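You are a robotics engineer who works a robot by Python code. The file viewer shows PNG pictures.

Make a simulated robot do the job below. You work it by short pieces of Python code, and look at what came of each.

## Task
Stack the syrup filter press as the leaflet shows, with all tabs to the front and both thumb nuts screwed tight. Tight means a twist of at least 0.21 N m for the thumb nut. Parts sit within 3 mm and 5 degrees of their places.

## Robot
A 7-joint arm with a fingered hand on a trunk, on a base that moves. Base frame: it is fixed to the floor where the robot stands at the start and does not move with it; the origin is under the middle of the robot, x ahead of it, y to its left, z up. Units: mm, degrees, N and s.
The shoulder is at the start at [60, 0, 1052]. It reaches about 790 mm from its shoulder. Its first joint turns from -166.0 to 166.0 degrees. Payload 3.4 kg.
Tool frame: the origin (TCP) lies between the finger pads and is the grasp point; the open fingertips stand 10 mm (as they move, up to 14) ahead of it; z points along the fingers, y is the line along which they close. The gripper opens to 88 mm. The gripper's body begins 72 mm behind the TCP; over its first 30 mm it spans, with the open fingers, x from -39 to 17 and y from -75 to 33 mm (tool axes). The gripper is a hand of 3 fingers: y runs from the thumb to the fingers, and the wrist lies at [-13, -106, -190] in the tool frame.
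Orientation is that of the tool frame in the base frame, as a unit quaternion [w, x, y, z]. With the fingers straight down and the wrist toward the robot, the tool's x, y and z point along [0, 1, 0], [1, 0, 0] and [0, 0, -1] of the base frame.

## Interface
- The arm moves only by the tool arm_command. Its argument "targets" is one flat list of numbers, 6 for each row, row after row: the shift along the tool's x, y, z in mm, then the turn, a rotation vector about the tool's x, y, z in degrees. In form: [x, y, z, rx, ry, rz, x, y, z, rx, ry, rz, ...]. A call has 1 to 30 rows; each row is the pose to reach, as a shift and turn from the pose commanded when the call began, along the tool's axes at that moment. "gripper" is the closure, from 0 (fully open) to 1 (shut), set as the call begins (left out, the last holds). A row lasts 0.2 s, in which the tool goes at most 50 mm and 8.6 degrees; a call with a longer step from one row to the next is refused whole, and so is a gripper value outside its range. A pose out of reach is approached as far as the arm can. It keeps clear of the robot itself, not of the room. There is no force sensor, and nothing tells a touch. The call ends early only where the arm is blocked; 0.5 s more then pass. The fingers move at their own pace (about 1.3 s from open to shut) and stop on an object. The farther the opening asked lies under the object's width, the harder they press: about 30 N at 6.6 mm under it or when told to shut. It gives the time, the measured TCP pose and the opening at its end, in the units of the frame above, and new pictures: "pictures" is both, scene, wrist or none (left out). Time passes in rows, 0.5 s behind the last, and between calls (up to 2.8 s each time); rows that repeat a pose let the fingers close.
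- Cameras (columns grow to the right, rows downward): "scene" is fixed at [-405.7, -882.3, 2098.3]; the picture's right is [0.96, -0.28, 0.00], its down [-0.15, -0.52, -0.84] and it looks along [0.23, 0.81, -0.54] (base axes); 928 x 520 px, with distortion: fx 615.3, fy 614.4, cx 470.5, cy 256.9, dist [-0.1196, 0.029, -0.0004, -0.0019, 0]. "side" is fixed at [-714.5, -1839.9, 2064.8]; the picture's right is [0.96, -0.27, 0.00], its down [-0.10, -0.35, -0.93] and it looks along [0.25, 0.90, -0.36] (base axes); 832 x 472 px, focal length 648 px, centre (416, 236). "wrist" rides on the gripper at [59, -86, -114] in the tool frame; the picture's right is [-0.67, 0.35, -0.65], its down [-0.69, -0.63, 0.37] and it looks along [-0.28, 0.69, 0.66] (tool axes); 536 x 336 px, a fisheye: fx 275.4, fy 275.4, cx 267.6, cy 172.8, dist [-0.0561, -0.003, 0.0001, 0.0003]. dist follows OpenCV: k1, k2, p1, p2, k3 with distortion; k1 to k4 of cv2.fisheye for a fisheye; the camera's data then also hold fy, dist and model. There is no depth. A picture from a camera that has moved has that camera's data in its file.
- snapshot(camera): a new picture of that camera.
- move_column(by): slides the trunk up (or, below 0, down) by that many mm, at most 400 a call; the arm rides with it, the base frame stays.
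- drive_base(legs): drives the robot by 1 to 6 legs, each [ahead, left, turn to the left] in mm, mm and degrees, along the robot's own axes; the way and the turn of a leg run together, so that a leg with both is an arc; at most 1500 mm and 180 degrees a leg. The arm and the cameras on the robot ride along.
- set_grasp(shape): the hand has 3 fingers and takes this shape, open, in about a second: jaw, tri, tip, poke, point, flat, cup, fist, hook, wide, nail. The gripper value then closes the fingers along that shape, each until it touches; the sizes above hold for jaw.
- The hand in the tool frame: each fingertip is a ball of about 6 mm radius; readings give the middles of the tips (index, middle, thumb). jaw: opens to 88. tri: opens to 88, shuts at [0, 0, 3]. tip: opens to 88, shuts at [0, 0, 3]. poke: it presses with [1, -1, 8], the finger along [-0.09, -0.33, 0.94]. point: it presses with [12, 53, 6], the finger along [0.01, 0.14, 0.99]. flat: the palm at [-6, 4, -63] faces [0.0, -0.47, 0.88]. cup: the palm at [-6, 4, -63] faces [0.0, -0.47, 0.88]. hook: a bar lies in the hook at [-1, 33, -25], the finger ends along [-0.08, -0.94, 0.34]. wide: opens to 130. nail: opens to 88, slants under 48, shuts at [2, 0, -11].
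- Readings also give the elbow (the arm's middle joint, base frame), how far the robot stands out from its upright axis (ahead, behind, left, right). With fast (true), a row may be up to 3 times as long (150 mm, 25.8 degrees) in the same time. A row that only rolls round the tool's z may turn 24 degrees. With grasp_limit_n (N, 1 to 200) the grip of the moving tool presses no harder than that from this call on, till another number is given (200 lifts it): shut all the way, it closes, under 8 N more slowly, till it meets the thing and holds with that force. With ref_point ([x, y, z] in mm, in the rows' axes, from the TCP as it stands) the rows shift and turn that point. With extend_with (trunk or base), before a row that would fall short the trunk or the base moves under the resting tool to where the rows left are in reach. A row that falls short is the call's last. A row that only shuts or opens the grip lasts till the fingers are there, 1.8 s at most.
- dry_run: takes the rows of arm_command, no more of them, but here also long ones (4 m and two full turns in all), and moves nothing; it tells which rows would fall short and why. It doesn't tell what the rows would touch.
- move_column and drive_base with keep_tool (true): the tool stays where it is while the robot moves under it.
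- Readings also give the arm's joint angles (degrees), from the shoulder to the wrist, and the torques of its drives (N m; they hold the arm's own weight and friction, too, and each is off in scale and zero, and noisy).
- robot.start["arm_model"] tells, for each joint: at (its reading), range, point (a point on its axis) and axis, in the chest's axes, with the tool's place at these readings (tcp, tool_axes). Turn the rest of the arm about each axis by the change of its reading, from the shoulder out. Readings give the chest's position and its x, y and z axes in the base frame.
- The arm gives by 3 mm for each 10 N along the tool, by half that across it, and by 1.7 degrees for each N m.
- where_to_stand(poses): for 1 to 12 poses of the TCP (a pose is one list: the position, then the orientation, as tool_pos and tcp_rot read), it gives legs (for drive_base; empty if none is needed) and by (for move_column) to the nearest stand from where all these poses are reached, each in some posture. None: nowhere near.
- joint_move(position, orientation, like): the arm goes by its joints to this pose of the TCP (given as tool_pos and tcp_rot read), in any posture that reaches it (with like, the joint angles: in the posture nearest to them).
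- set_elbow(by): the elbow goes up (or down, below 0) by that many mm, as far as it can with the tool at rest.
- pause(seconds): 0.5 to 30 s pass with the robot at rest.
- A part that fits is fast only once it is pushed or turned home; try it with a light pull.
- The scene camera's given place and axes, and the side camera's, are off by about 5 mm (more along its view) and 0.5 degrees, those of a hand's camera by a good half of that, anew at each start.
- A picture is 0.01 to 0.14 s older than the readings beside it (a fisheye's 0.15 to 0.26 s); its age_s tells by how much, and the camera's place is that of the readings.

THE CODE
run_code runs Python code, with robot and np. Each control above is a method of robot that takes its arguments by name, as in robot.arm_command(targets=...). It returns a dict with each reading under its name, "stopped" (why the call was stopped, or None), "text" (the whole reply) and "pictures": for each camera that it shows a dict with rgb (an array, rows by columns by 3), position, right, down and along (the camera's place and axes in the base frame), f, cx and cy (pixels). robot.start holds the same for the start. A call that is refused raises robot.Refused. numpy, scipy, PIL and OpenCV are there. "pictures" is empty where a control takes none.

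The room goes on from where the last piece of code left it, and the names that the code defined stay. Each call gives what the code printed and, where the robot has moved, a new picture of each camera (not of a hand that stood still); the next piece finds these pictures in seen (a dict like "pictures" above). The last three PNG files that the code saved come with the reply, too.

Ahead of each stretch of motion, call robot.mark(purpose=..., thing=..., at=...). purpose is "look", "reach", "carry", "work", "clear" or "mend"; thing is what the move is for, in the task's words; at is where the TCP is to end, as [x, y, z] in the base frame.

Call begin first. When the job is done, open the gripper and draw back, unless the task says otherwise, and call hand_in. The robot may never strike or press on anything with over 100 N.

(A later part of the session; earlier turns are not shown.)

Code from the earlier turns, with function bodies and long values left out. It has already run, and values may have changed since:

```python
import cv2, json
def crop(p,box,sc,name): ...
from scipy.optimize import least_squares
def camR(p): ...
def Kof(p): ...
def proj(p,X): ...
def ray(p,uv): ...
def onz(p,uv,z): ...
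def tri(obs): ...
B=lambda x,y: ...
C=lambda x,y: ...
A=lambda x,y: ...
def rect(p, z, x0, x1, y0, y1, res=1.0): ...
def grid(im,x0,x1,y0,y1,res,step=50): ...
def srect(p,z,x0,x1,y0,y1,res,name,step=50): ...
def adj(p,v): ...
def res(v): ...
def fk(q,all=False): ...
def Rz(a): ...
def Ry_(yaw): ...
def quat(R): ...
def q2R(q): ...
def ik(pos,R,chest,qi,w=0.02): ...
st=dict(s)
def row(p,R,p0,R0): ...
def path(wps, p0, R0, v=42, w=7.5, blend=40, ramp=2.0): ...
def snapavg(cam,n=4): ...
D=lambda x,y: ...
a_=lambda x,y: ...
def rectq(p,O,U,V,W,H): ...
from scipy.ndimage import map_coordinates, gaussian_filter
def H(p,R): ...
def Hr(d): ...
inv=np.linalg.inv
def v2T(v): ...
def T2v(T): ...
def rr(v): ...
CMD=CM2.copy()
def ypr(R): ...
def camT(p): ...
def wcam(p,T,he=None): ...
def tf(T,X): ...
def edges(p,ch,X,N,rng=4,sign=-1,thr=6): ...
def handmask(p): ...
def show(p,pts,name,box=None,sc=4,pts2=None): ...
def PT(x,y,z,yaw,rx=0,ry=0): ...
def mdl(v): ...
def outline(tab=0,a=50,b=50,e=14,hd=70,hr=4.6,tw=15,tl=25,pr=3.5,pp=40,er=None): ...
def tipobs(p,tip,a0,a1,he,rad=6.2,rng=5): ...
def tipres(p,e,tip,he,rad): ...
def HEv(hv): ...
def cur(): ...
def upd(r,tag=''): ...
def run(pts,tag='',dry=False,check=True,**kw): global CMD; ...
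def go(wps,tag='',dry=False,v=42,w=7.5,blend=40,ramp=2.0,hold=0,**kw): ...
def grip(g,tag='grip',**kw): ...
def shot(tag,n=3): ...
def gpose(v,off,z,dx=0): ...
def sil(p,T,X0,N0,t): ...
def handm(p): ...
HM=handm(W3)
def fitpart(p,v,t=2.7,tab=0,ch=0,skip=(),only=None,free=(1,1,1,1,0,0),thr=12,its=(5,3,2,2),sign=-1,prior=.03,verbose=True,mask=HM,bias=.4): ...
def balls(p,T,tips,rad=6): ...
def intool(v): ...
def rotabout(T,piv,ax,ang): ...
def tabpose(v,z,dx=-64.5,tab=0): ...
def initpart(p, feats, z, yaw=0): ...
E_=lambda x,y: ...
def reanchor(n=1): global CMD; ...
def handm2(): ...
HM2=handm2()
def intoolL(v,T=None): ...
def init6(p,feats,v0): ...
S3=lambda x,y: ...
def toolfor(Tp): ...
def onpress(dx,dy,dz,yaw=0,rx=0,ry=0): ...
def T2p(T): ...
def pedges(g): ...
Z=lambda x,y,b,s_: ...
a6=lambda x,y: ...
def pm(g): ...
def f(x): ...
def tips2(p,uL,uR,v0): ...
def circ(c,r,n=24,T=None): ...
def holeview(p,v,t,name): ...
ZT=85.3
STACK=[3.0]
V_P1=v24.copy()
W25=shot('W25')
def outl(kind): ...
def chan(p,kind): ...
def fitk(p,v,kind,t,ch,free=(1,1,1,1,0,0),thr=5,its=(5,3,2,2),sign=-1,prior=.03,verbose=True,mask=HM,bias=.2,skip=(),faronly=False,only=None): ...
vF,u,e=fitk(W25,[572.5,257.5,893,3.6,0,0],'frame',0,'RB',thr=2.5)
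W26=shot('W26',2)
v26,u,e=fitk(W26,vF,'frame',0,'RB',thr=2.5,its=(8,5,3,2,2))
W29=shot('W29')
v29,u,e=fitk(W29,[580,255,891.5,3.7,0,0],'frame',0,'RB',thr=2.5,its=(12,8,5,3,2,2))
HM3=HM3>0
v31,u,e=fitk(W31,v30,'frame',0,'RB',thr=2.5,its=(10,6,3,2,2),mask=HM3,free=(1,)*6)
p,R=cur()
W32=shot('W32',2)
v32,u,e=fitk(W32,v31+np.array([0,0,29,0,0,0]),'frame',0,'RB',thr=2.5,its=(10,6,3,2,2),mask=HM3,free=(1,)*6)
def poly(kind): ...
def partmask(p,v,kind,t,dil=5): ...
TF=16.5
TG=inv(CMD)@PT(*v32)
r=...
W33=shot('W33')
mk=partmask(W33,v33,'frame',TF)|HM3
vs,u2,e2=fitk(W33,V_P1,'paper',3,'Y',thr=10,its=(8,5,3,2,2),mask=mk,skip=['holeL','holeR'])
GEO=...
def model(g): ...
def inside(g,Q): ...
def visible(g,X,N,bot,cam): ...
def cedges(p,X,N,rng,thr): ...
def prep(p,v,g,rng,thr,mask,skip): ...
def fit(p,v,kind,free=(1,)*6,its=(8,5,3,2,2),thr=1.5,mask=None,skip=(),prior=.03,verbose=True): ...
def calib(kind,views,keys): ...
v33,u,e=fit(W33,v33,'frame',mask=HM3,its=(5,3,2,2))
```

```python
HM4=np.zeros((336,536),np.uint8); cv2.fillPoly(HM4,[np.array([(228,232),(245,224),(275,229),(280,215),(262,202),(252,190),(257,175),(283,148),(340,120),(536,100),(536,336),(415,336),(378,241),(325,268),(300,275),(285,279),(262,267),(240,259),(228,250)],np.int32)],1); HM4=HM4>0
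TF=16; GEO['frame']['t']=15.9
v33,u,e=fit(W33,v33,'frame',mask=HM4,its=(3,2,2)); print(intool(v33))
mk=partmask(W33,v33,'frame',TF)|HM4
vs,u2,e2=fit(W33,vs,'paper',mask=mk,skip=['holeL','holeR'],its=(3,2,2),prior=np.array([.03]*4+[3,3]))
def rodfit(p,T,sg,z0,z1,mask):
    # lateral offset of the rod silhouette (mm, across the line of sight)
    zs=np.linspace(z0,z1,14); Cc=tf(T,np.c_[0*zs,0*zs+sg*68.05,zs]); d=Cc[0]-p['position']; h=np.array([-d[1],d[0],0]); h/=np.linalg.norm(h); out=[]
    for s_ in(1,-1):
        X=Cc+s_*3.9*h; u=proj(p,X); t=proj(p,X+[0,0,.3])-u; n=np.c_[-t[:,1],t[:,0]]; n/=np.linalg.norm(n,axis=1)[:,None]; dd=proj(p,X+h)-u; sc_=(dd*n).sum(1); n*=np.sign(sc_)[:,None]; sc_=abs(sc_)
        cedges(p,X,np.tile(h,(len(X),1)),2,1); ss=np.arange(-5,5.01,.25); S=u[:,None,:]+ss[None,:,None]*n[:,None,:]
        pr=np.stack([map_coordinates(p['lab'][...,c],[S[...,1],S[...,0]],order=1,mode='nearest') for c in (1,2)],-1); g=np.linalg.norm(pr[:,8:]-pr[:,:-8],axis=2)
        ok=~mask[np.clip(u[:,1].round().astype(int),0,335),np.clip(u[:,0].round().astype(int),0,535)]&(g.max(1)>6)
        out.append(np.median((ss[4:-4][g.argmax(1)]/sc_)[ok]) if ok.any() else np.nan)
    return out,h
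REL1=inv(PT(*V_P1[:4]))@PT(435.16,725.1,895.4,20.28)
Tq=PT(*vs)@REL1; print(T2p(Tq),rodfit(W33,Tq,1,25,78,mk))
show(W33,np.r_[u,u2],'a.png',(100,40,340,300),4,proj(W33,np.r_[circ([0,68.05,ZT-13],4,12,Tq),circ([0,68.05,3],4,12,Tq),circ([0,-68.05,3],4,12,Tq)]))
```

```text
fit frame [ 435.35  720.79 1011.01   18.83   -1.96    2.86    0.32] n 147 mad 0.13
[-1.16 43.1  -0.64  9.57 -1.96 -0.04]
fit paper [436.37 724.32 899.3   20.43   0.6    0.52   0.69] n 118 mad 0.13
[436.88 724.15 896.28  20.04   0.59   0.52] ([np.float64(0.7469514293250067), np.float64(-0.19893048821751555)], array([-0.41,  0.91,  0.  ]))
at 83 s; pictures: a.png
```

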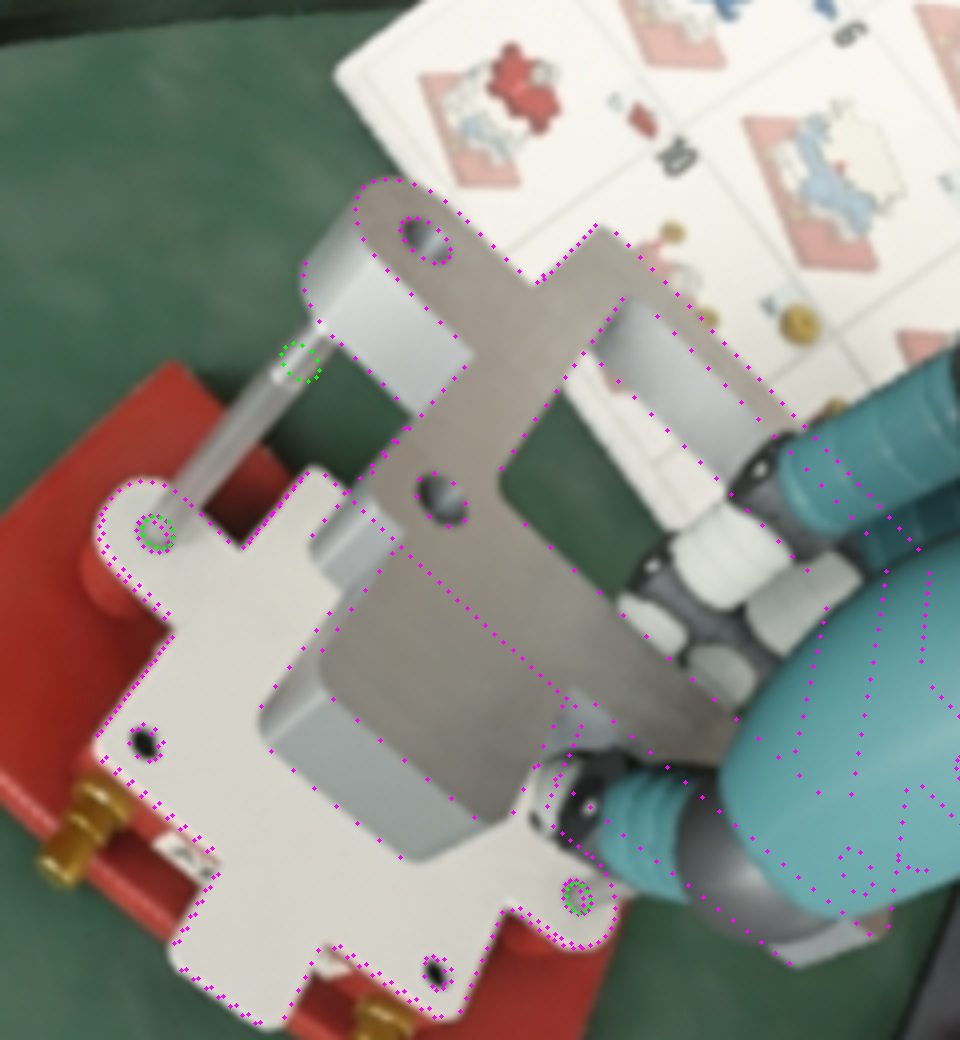

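```python
def stackpose(p,vguess,kind,rel,mask,half=.5,skip=('holeL','holeR')):
    a,u,e=fit(p,vguess,kind,mask=mask,skip=skip,its=(6,4,3,2,2),free=(1,1,1,1,0,0))
    b,u,e=fit(p,a,kind,mask=mask,skip=skip,its=(2,2))
    return a+(b-a)*half,u,e
vs,u2,e2=stackpose(W33,np.r_[vs[:4],0,0],'paper',REL1,mk)
TPR=PT(*vs)@REL1; print(T2p(TPR)); TG=inv(CMD)@PT(*v33)
r=go([toolfor(onpress(0,0,ZT+TF+9,0,0,-.3)),toolfor(onpress(0,0,ZT+TF+3.5,0,0,-.5))],'align',v=8,w=2,blend=4,ramp=1.5)
W34=shot('W34'); v34,u,e=fit(W34,T2p(CMD@TG),'frame',mask=HM4,its=(5,3,2,2)); print(intool(v34))
mk=partmask(W34,v34,'frame',TF)|HM4
vs,u2,e2=stackpose(W34,np.r_[vs[:4],0,0],'paper',REL1,mk); Tq=PT(*vs)@REL1; print(T2p(Tq),rodfit(W34,Tq,1,25,70,mk)[0])
def holeerr(v,Tq,t): 
    h=tf(inv(Tq)@PT(*v),[[0,68.05,-t],[0,-68.05,-t]])-[[0,68.05,ZT],[0,-68.05,ZT]]; print('hole-tip',h,'rel',T2p(inv(Tq)@PT(*v))); return h
holeerr(v34,Tq,TF)
show(W34,np.r_[u,u2],'a.png',(100,40,340,300),4)
```

```text
fit paper [436.7  724.34 899.02  20.2    0.     0.     0.74] n 119 mad 0.15
fit paper [436.27 724.32 899.43  20.47   0.72   0.65   0.68] n 118 mad 0.15
[437.   724.14 896.21  19.95   0.36   0.33]
align | t 85.4 cmd [397.5  710.57 993.13] [19.68 -9.74  2.35] dev [ 1.3 -1.6  0.6 -0.1 -0.1 -0.1] w 15.2 q [51.5, -21.4, 97.1, 120.2, -6.4, 15.3, 40.8] tq [0.11, 3.7, -2.98, -6.83, -0.15, -0.69, 0.01] 
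fit frame [ 437.73  722.93 1001.13   19.28   -0.49   -0.27    0.3 ] n 135 mad 0.11
[-1.88 42.8  -0.85  9.46 -2.87  0.56]
fit paper [436.1  724.95 898.15  20.33   0.     0.     0.72] n 118 mad 0.13
fit paper [435.83 724.92 898.33  20.47   0.41   0.51   0.67] n 118 mad 0.12
[436.49 724.74 895.22  20.01   0.2    0.26] [np.float64(0.6018786213528093), np.float64(-0.19823186899189413)]
hole-tip [[ 1.09 -1.95  3.8 ]
 [-0.66 -1.93  5.42]] rel [  0.07  -1.75 105.91  -0.73  -0.68  -0.53]
at 85 s; pictures: scene, wrist, side, a.png
```

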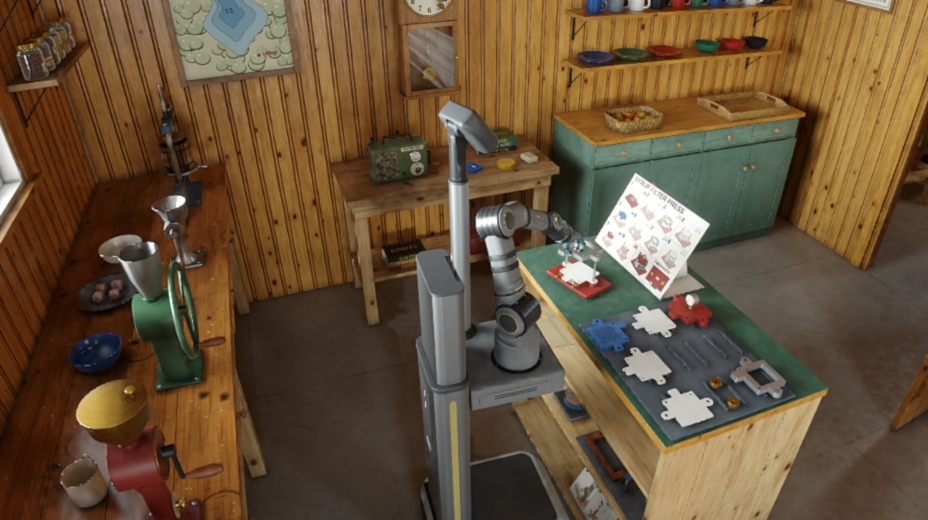

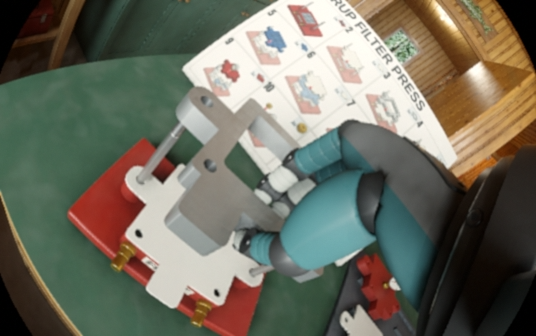

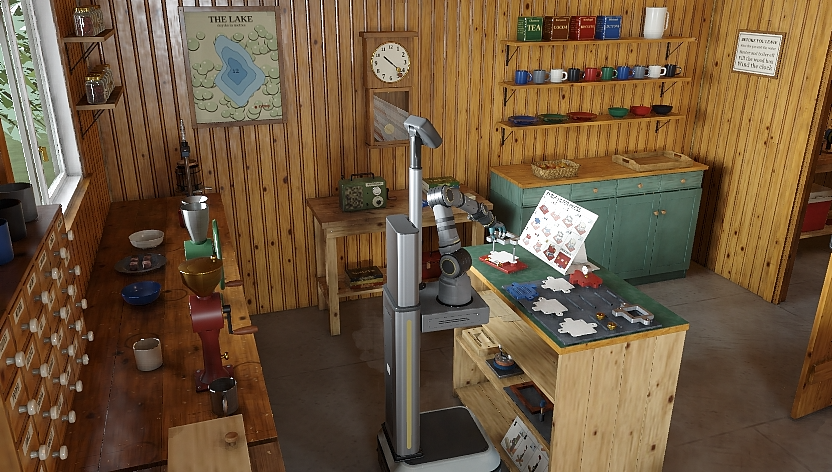

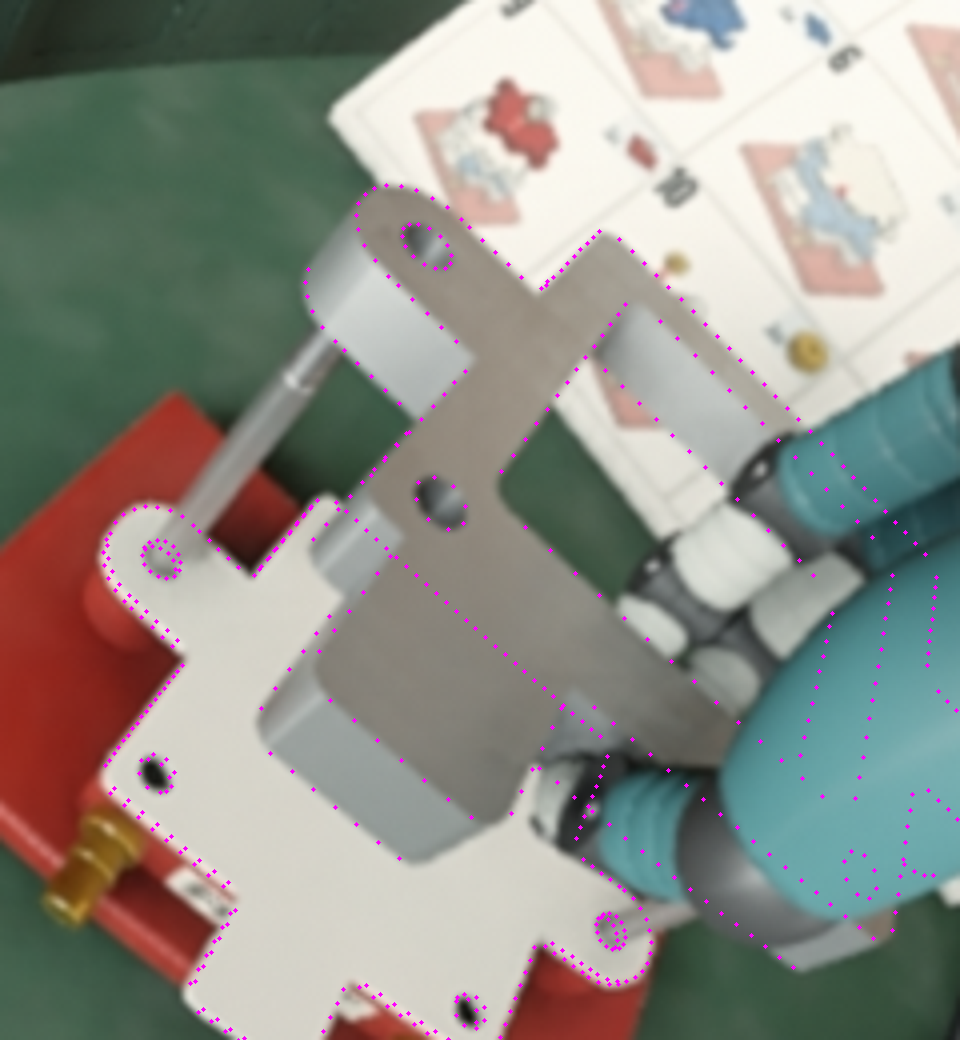

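```python
def upright(Tq):
    c=tf(Tq,[0,0,ZT])[0]; return PT(c[0],c[1],c[2]-ZT,T2p(Tq)[3])
TPR=upright(Tq); TG=inv(CMD)@PT(*v34)
pts=path([toolfor(onpress(0,0.1,ZT+TF+3,0.1))],*cur(),v=2,w=.6,ramp=1)
pts+=path([toolfor(onpress(0,0.1,ZT-4,0.1))],*pts[-1],v=4,ramp=2)
r=run(pts,'insert'); print(r['fingertips'])
W35=shot('W35'); v35,u,e=fit(W35,T2p(CMD@TG),'frame',mask=HM4,its=(8,5,3,2,2)); print(intool(v35))
mk=partmask(W35,v35,'frame',TF)|HM4
vs,u2,e2=stackpose(W35,np.r_[vs[:4],0,0],'paper',REL1,mk); Tq=PT(*vs)@REL1
holeerr(v35,Tq,TF)
show(W35,np.r_[u,u2],'a.png',(100,40,340,300),4)
```

```text
insert | t 87.9 cmd [396.81 711.79 968.74] [20.43 -9.47  2.85] dev [ 0.2 -1.7  1.8  0.2 -0.6 -0.2] w 15.4 q [57.1, -22.9, 103.1, 122.2, -4.8, 10.2, 40.6] tq [0.02, 3.57, -3.48, -4.88, -0.03, -0.52, 0.06] 
[[3.6, 10.6, 3.0], [-9.4, 12.0, 2.5], [-0.5, -11.8, 2.2]]
fit frame [434.82 723.9  979.92  20.3    0.23  -4.85   0.29] n 139 mad 0.15
[-1.69 41.15 -4.57  4.61 -2.63  0.27]
fit paper [434.8  724.62 895.8   20.33   0.     0.     0.76] n 106 mad 0.2
fit paper [434.18 724.59 896.02  20.55   0.54   1.17   0.65] n 105 mad 0.13
hole-tip [[ -0.02  -0.01 -14.24]
 [  0.59  -0.01 -14.15]] rel [-1.23 -0.01 87.03  0.26 -0.04 -5.44]
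at 88 s; pictures: scene, wrist, side, a.png
```

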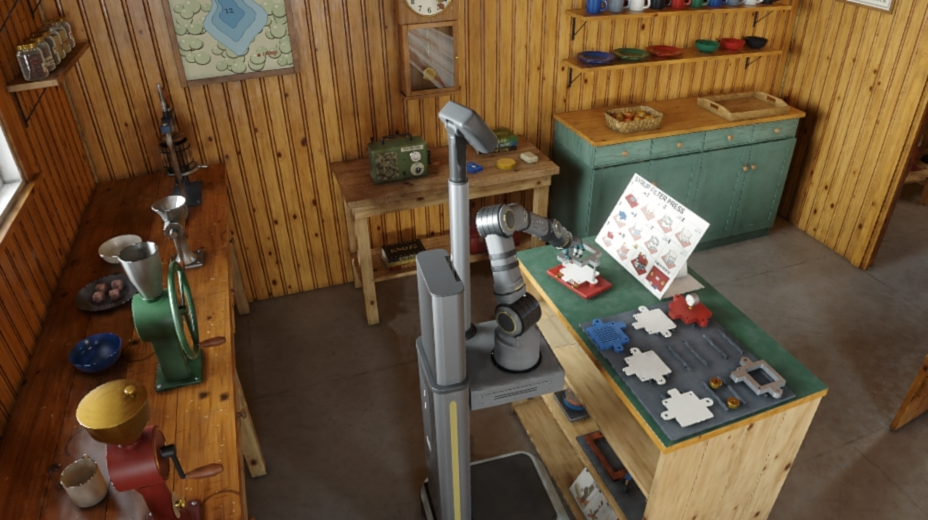

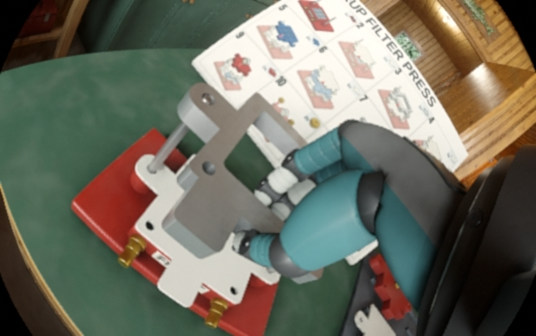

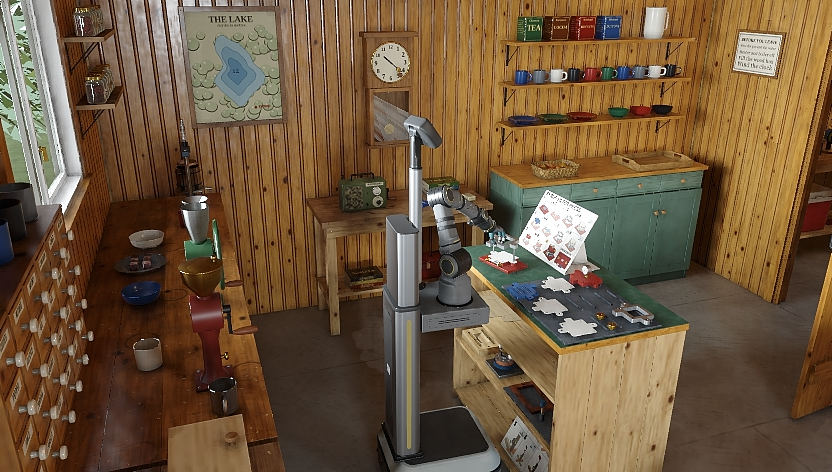

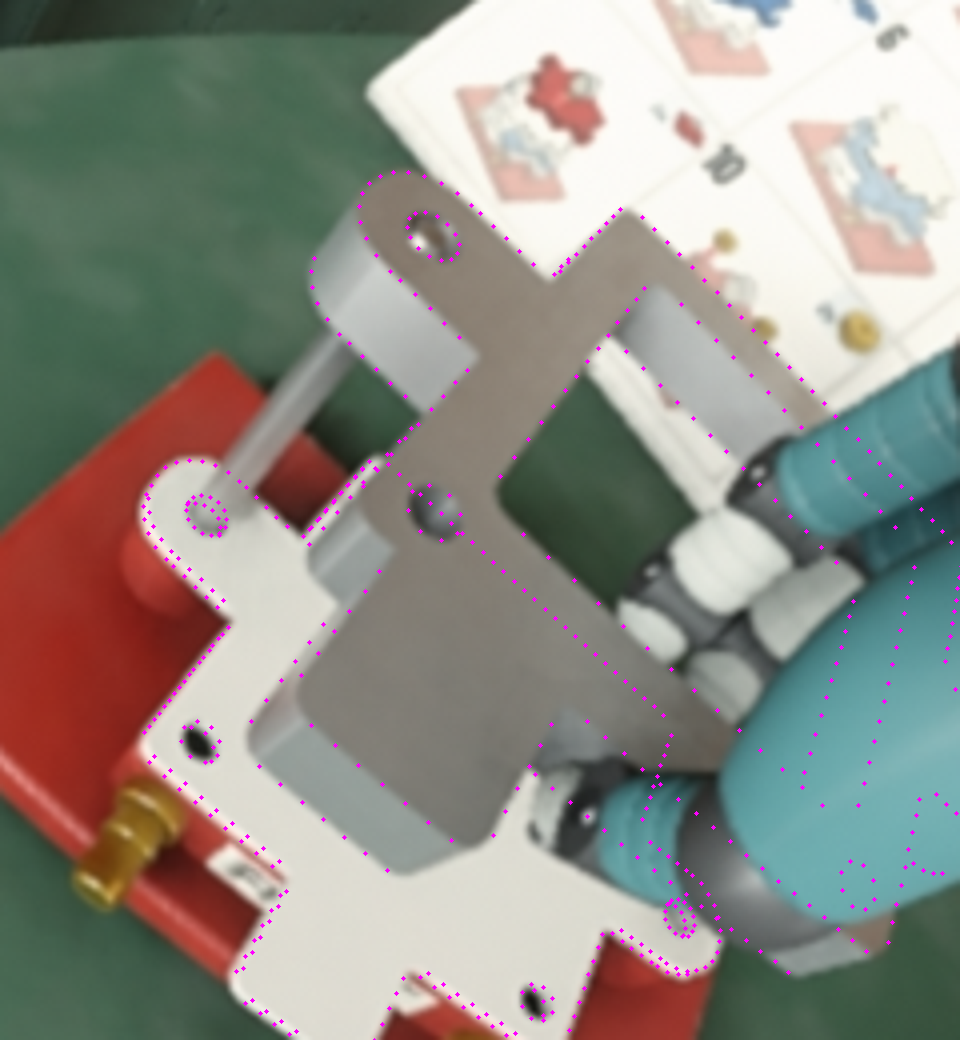

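```python
TG=inv(CMD)@PT(*v35); TPR=PT(436.2,724.4,895.2,20.15)
pts=path([toolfor(onpress(0,0,ZT-1,0,0,-0.5))],*cur(),v=3,w=1.6,ramp=1)
pts+=path([toolfor(onpress(0,0,50,0,0,-0.5))],*pts[-1],v=8,ramp=2)
r=run(pts,'slide'); print(r['fingertips'])
W36=shot('W36'); v36,u,e=fit(W36,T2p(CMD@TG),'frame',mask=HM4,its=(8,5,3,2,2)); print(intool(v36))
mk=partmask(W36,v36,'frame',TF)|HM4
vs,u2,e2=stackpose(W36,np.r_[vs[:4],0,0],'paper',REL1,mk); Tq=PT(*vs)@REL1
holeerr(v36,Tq,TF)
show(W36,np.r_[u,u2],'a.png',(100,40,340,300),4)
```

```text
slide | t 90.7 cmd [397.48 712.09 937.06] [20.31 -5.11  2.62] dev [-2.2 -2.7 -0.3  0.  -0.5 -0.2] w 7.0 q [70.6, -23.6, 116.7, 120.6, -0.6, 10.5, 36.4] tq [0.57, 5.74, -3.65, -6.27, -0.02, -0.76, 0.03] 
[[4.5, 5.1, 0.9], [-9.9, 3.8, 1.6], [-0.5, -2.5, -1.1]]
fit frame [428.88 722.48 950.31  17.13   0.1    1.68   0.53] n 66 mad 0.56
[ -0.69  34.1  -10.29   6.71  -2.61   3.35]
fit paper [436.48 726.18 898.92  20.38   0.     0.     0.47] n 65 mad 0.22
fit paper [436.06 726.27 898.68  20.97   1.25   1.18   0.59] n 62 mad 0.14
hole-tip [[ -5.75  -0.25 -47.43]
 [-13.26  -0.04 -46.28]] rel [-9.21 -0.03 54.44 -3.17 -0.48  1.05]
at 91 s; pictures: scene, wrist, side, a.png
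```

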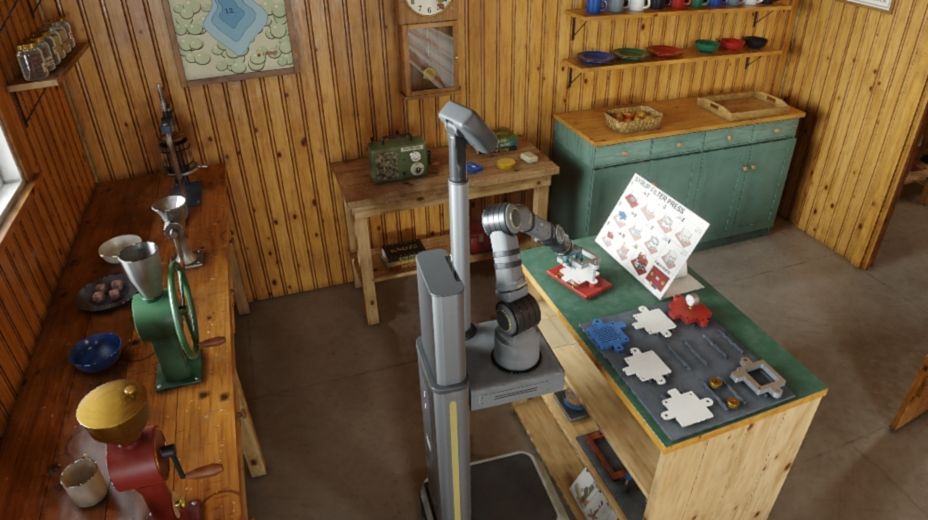

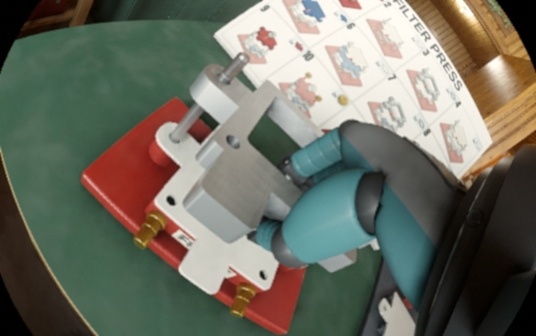

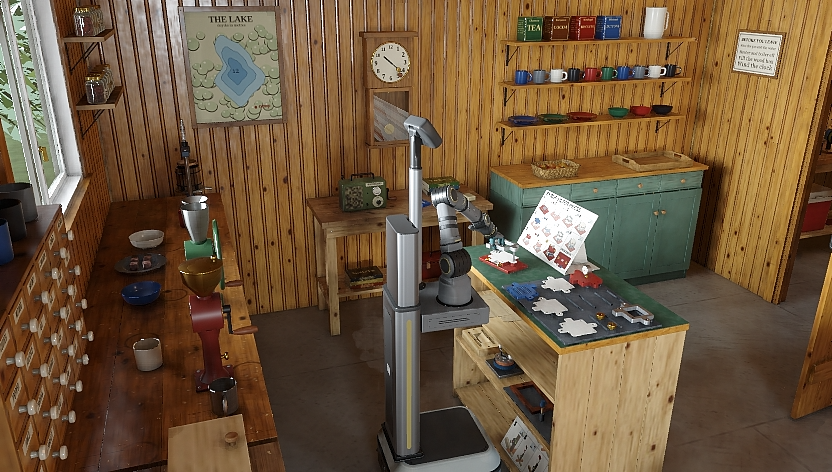

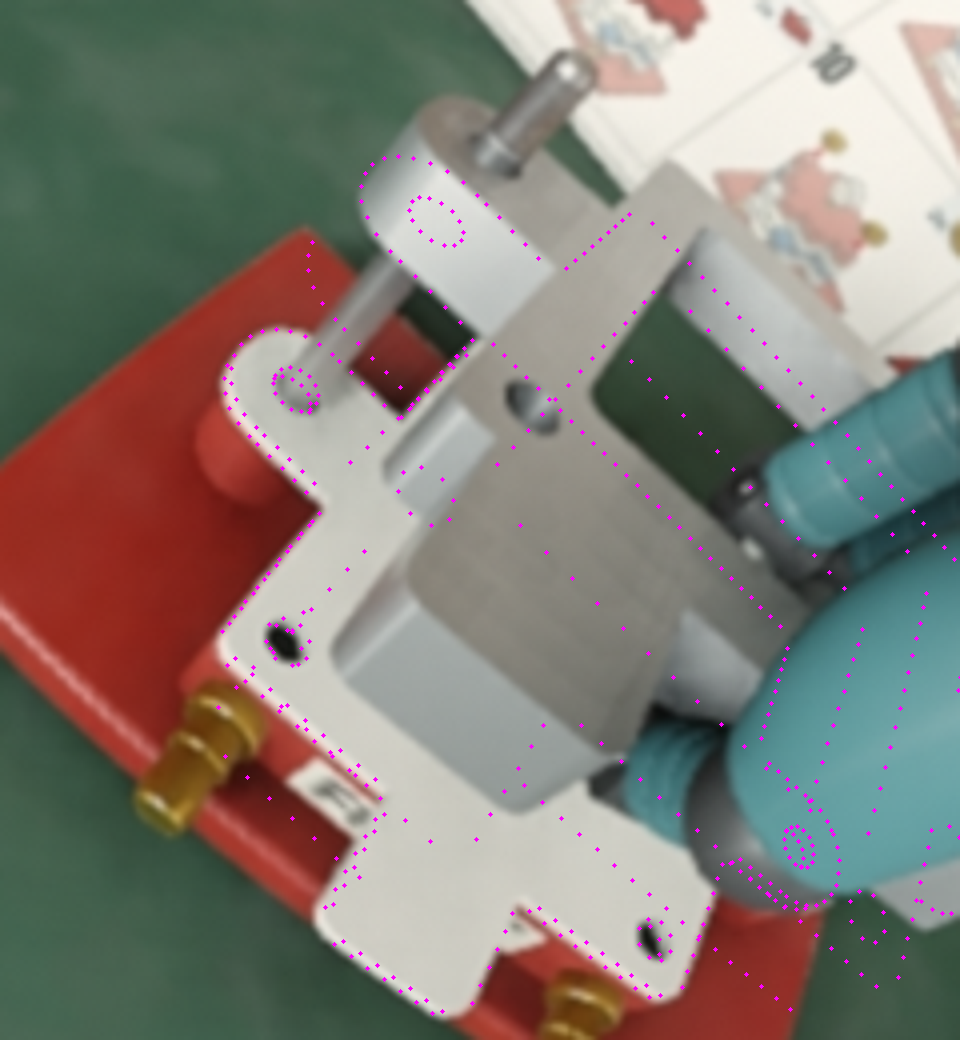

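```python
v36,u,e=fit(W36,[436.5,725,964,20.3,0,2],'frame',mask=HM4,its=(12,8,5,3,2,2)); print(intool(v36))
print(T2p(inv(TPR)@PT(*v36)))
print(tf(inv(CMD)@PT(*v36),[[-50,0,0],[-50,0,-16],[-33,0,0],[-33,0,-16]]))
show(W36,u,'a.png',(100,40,380,300),4)
crop(seen['scene'],(540,220,630,300),10,'b.png')
```

```text
fit frame [437.9  726.28 964.38  20.31  -2.23   4.7    0.36] n 141 mad 0.13
[  0.35  45.09 -23.4    9.81  -4.85   0.13]
[ 2.24  1.18 69.18  0.16 -2.23  4.7 ]
[[  0.82  -4.18 -31.91]
 [ -0.53  -6.9  -16.2 ]
 [  0.66  12.58 -29.01]
 [ -0.69   9.85 -13.3 ]]
at 91 s; pictures: a.png, b.png
```

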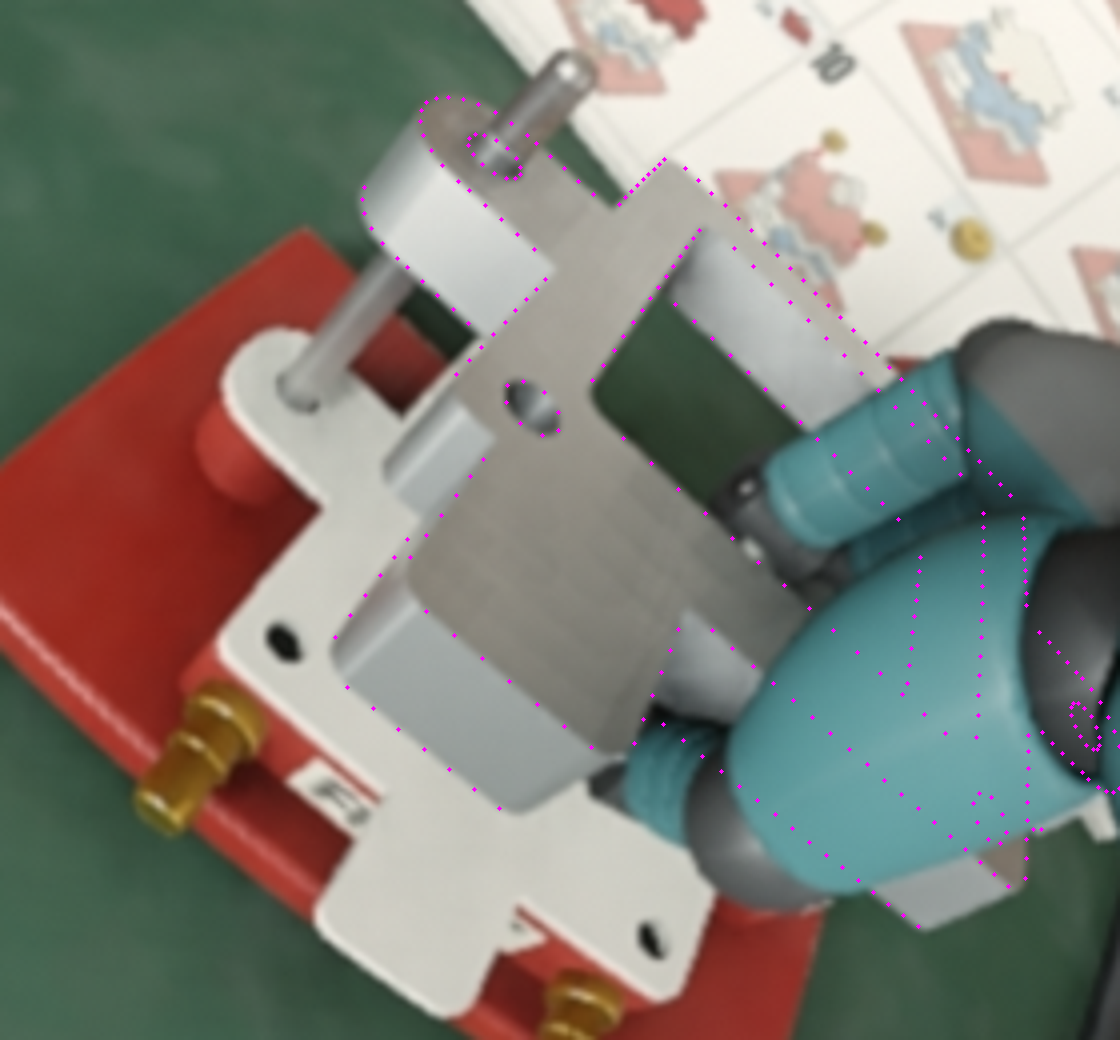

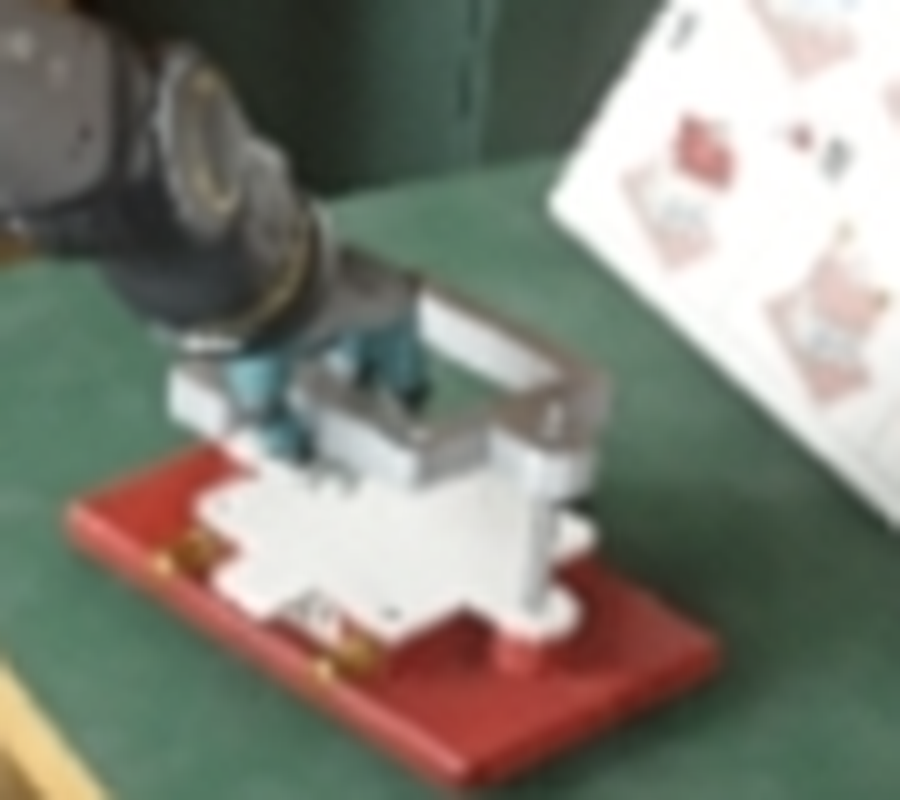

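```python
p,R=cur()
r=go([(p+[0,0,-28],R)],'slide',v=6,ramp=2); print(r['fingertips'])
W37=shot('W37'); v37,u,e=fit(W37,v36+np.array([0,0,-28,0,0,0]),'frame',mask=HM4,its=(12,8,5,3,2,2)); print(intool(v37),T2p(inv(TPR)@PT(*v37)))
print(tf(CMD,st['fingertips']))
show(W37,u,'a.png',(100,20,380,300),4)
```

```text
slide | t 92.8 cmd [397.48 712.09 909.06] [20.31 -5.11  2.62] dev [ 0.2 -1.9  0.7  0.1 -0.4 -0. ] w 8.1 q [76.7, -26.9, 123.2, 121.1, 1.8, 6.1, 35.9] tq [0.25, 5.83, -2.9, -4.9, 0.05, -0.52, 0.03] 
[[6.1, 9.7, 3.0], [-10.5, 10.4, 3.4], [-0.4, -11.1, 3.0]]
fit frame [447.3  729.94 923.54  20.63   6.1    3.07  -0.55] n 73 mad 0.3
[-0.11 54.   -9.72  8.19  3.49  0.14] [12.33  1.38 28.34  0.48  6.1   3.07]
[[404.6  721.37 907.22]
 [411.1  706.12 906.13]
 [387.45 708.1  905.07]]
at 93 s; pictures: scene, wrist, side, a.png
```

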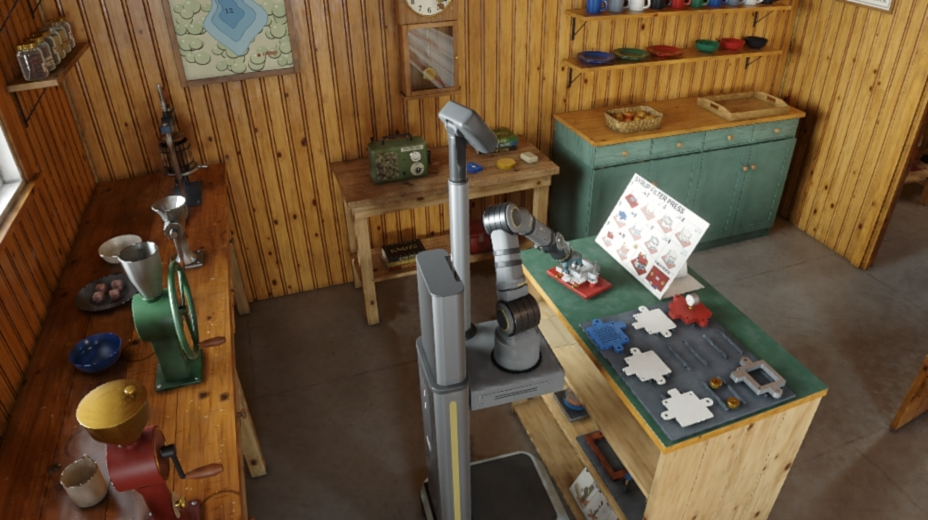

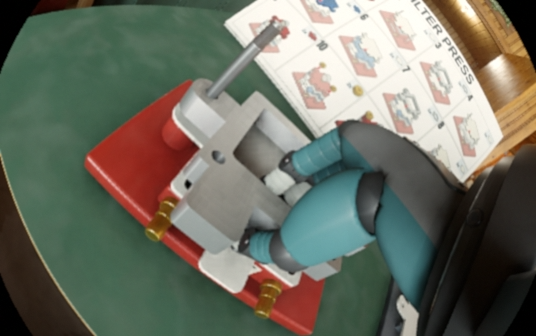

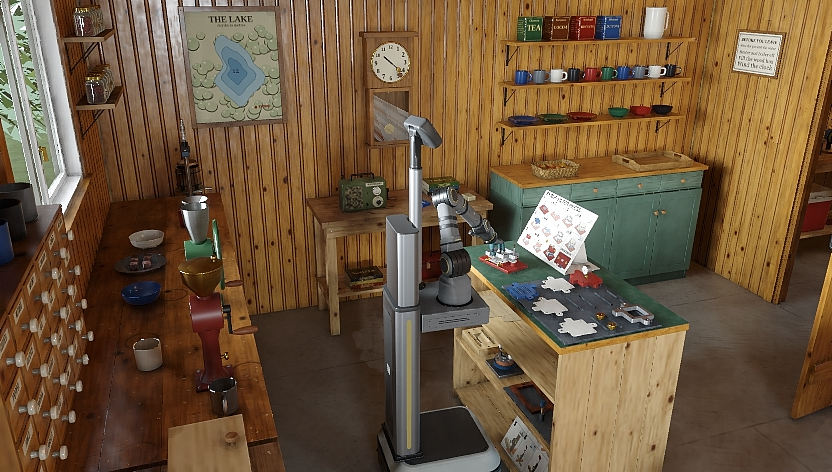

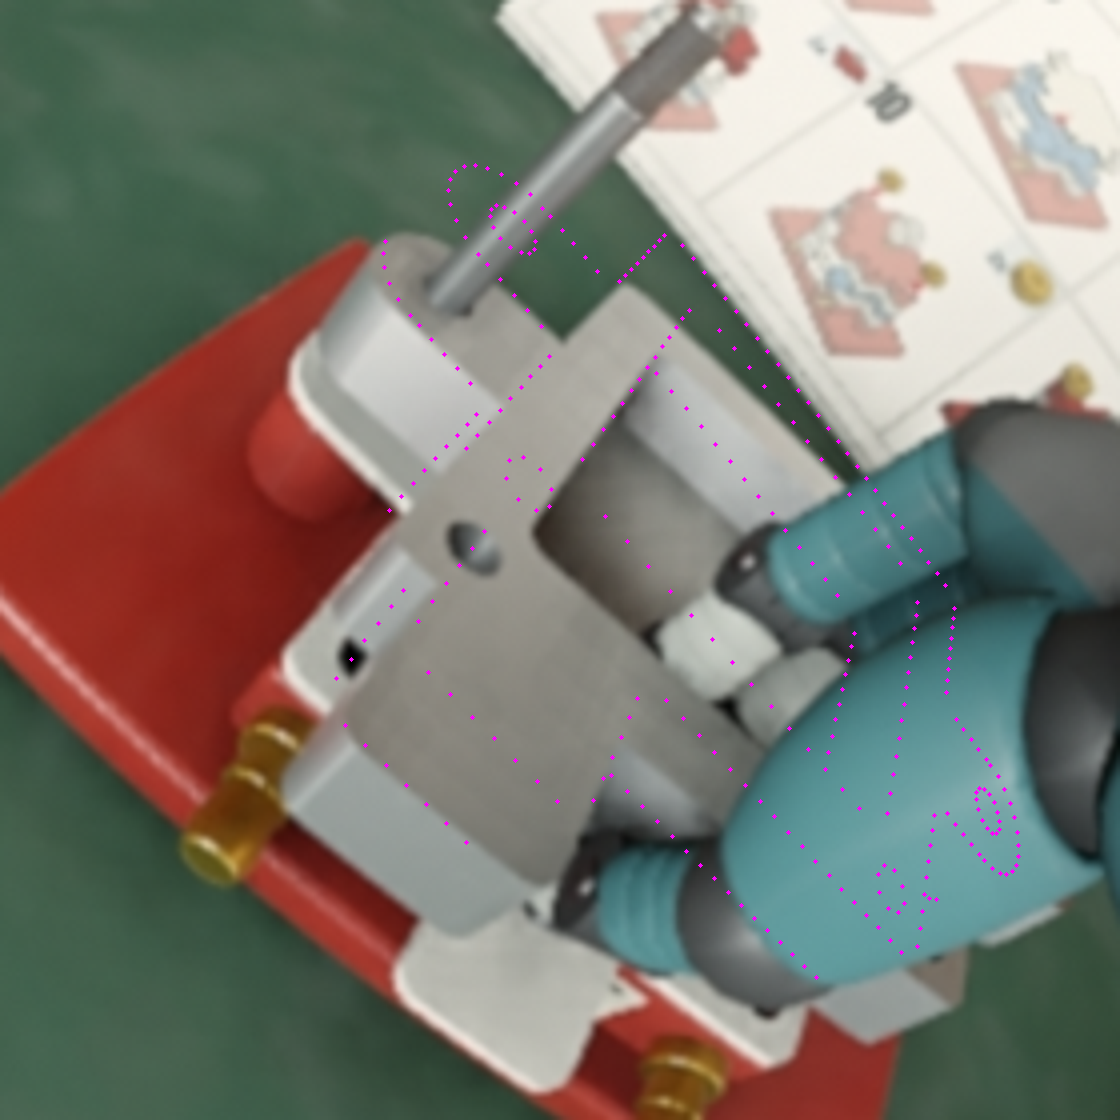

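```python
robot.mark(purpose='clear',thing='first frame',at=[390,705,1005])
r=grip(0.68)
W38=shot('W38'); v38,u,e=fit(W38,[436,725,914.5,20.3,0,0],'frame',mask=HM3,its=(10,8,5,3,2,2)); print(T2p(inv(TPR)@PT(*v38)))
show(W38,u,'a.png',(100,20,380,300),4)
```

```text
grip | t 93.7 cmd [397.48 712.09 909.06] [20.31 -5.11  2.62] dev [ 1.2 -1.7  1.5  0.1 -0.4 -0. ] w 30.1 q [76.8, -27.0, 123.3, 120.9, 1.9, 6.2, 35.9] tq [-0.18, 5.6, -2.13, -3.44, 0.05, -0.03, -0.02] 
[[4.2, 19.7, 2.7], [-10.4, 19.6, 3.5], [0.9, -22.6, 1.8]]
fit frame [434.28 723.81 913.54  19.98   0.13   0.5    0.32] n 120 mad 0.12
[-2.01  0.11 18.34 -0.17  0.13  0.5 ]
at 94 s; pictures: scene, wrist, side, a.png
```

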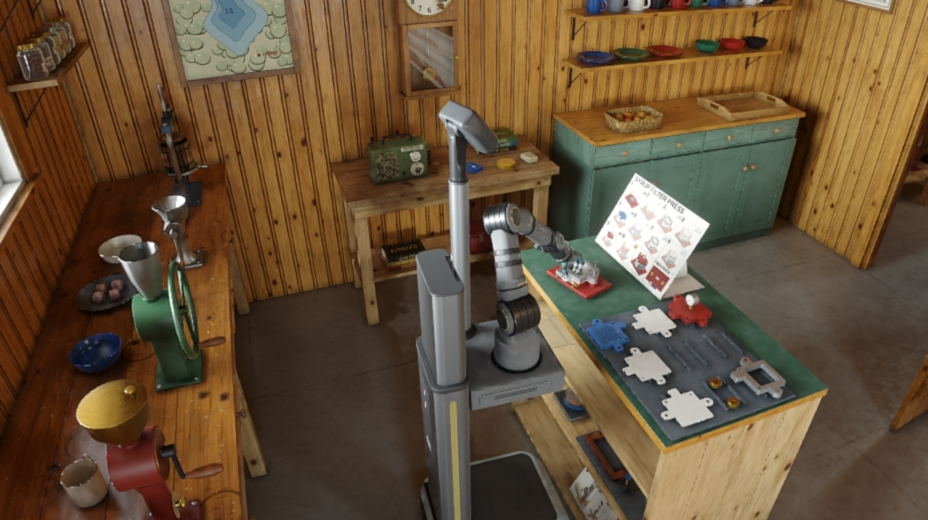

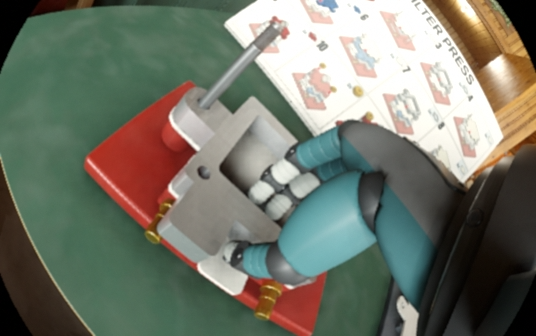

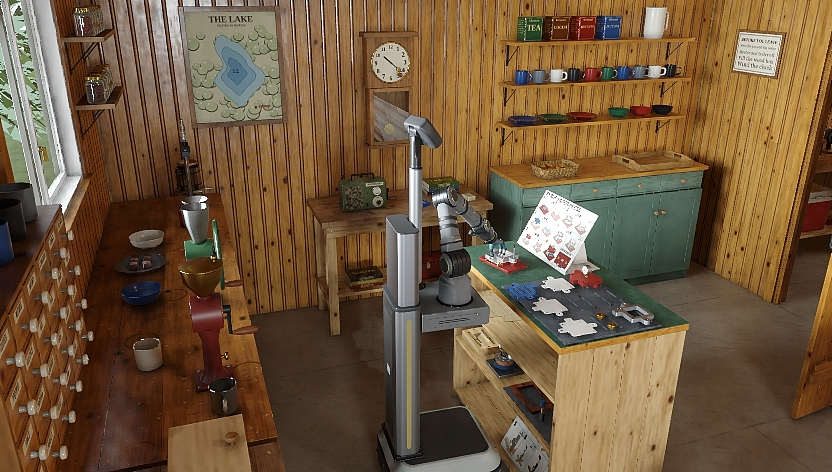

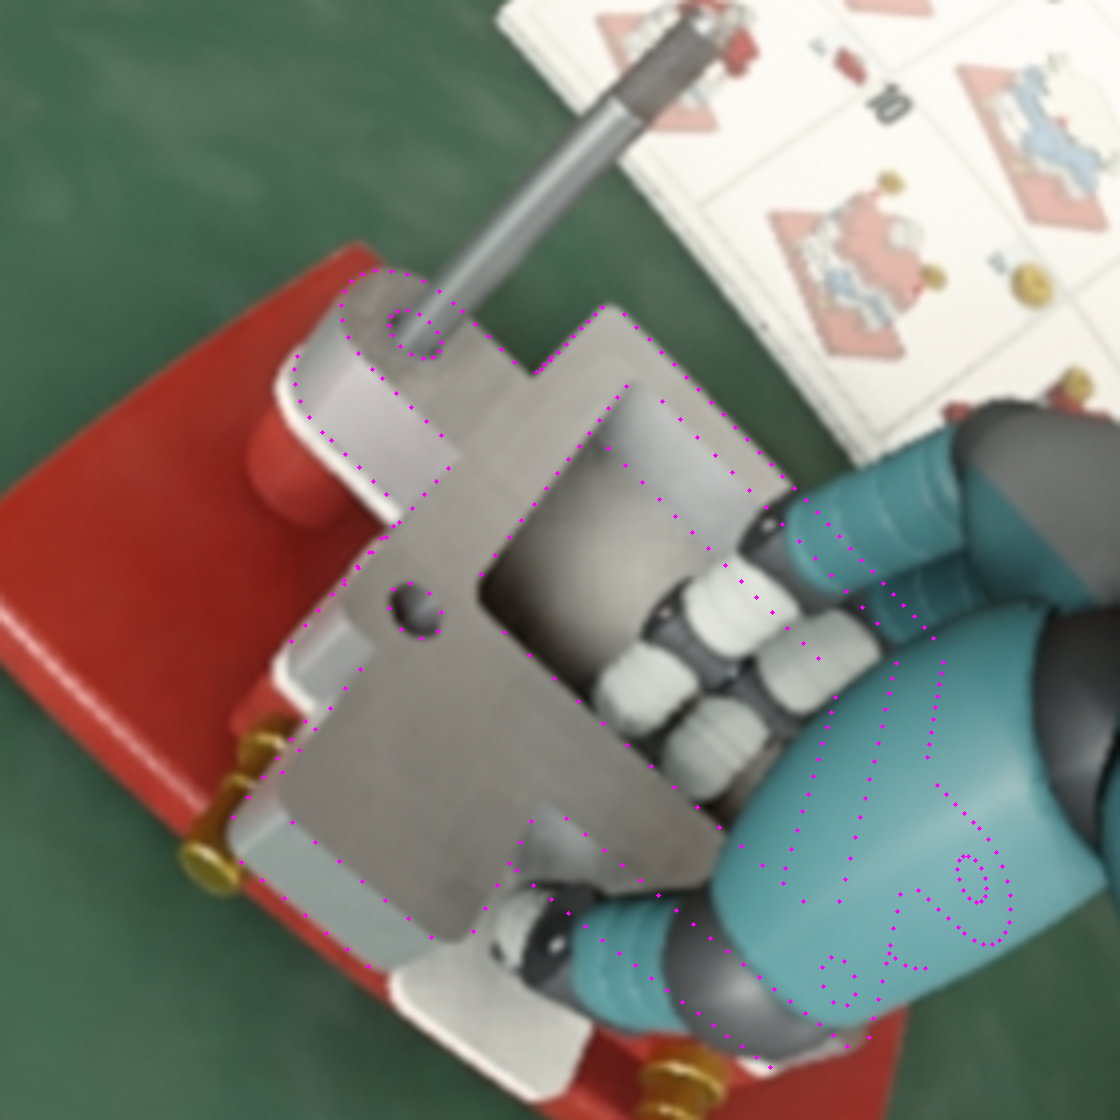

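```python
STACK.append(16.0); V_F1=v38.copy()
vA=np.array([561.8,423.5,879.3,3.95,0,0])
pg,Rg=tabpose(vA,902,dx=-63)
p,R=cur()
robot.mark(purpose='reach',thing='second filter paper',at=[float(pg[0]),float(pg[1]),881])
wps=[(p+[-3,-1,40],Ry_(19)),([385,690,1005],Ry_(10)),([470,470,985],Ry_(-65)),([pg[0],pg[1],935],Rg),(pg,Rg)]
r=go(wps,'preA',blend=30,gripper=0.6)
W39=shot('W39',2); vA,u,e=fit(W39,vA,'paper',free=(1,1,1,1,0,0),mask=HM2,its=(12,8,5,3,2,2)); print(intoolL(vA))
show(W39,u,'a.png',(0,0,536,336),2.2,balls(W39,CMD,st['fingertips']))
```

```text
preA | t 97.7 cmd [498.95 419.16 902.  ] [-86.05   0.     0.  ] dev [ 0.7 -3.3  0.4  0.   0.  -0.4] w 33.9 q [110.9, -54.6, 111.5, 98.6, 14.6, 60.8, 89.2] tq [-0.11, 7.53, -5.6, -2.89, -0.35, -0.08, -0.01] 
fit paper [562.94 425.13 878.36   4.27   0.     0.     0.21] n 185 mad 0.16
[64.25 -1.55 23.64  0.    0.   -0.32]
at 98 s; pictures: scene, wrist, side, a.png
```

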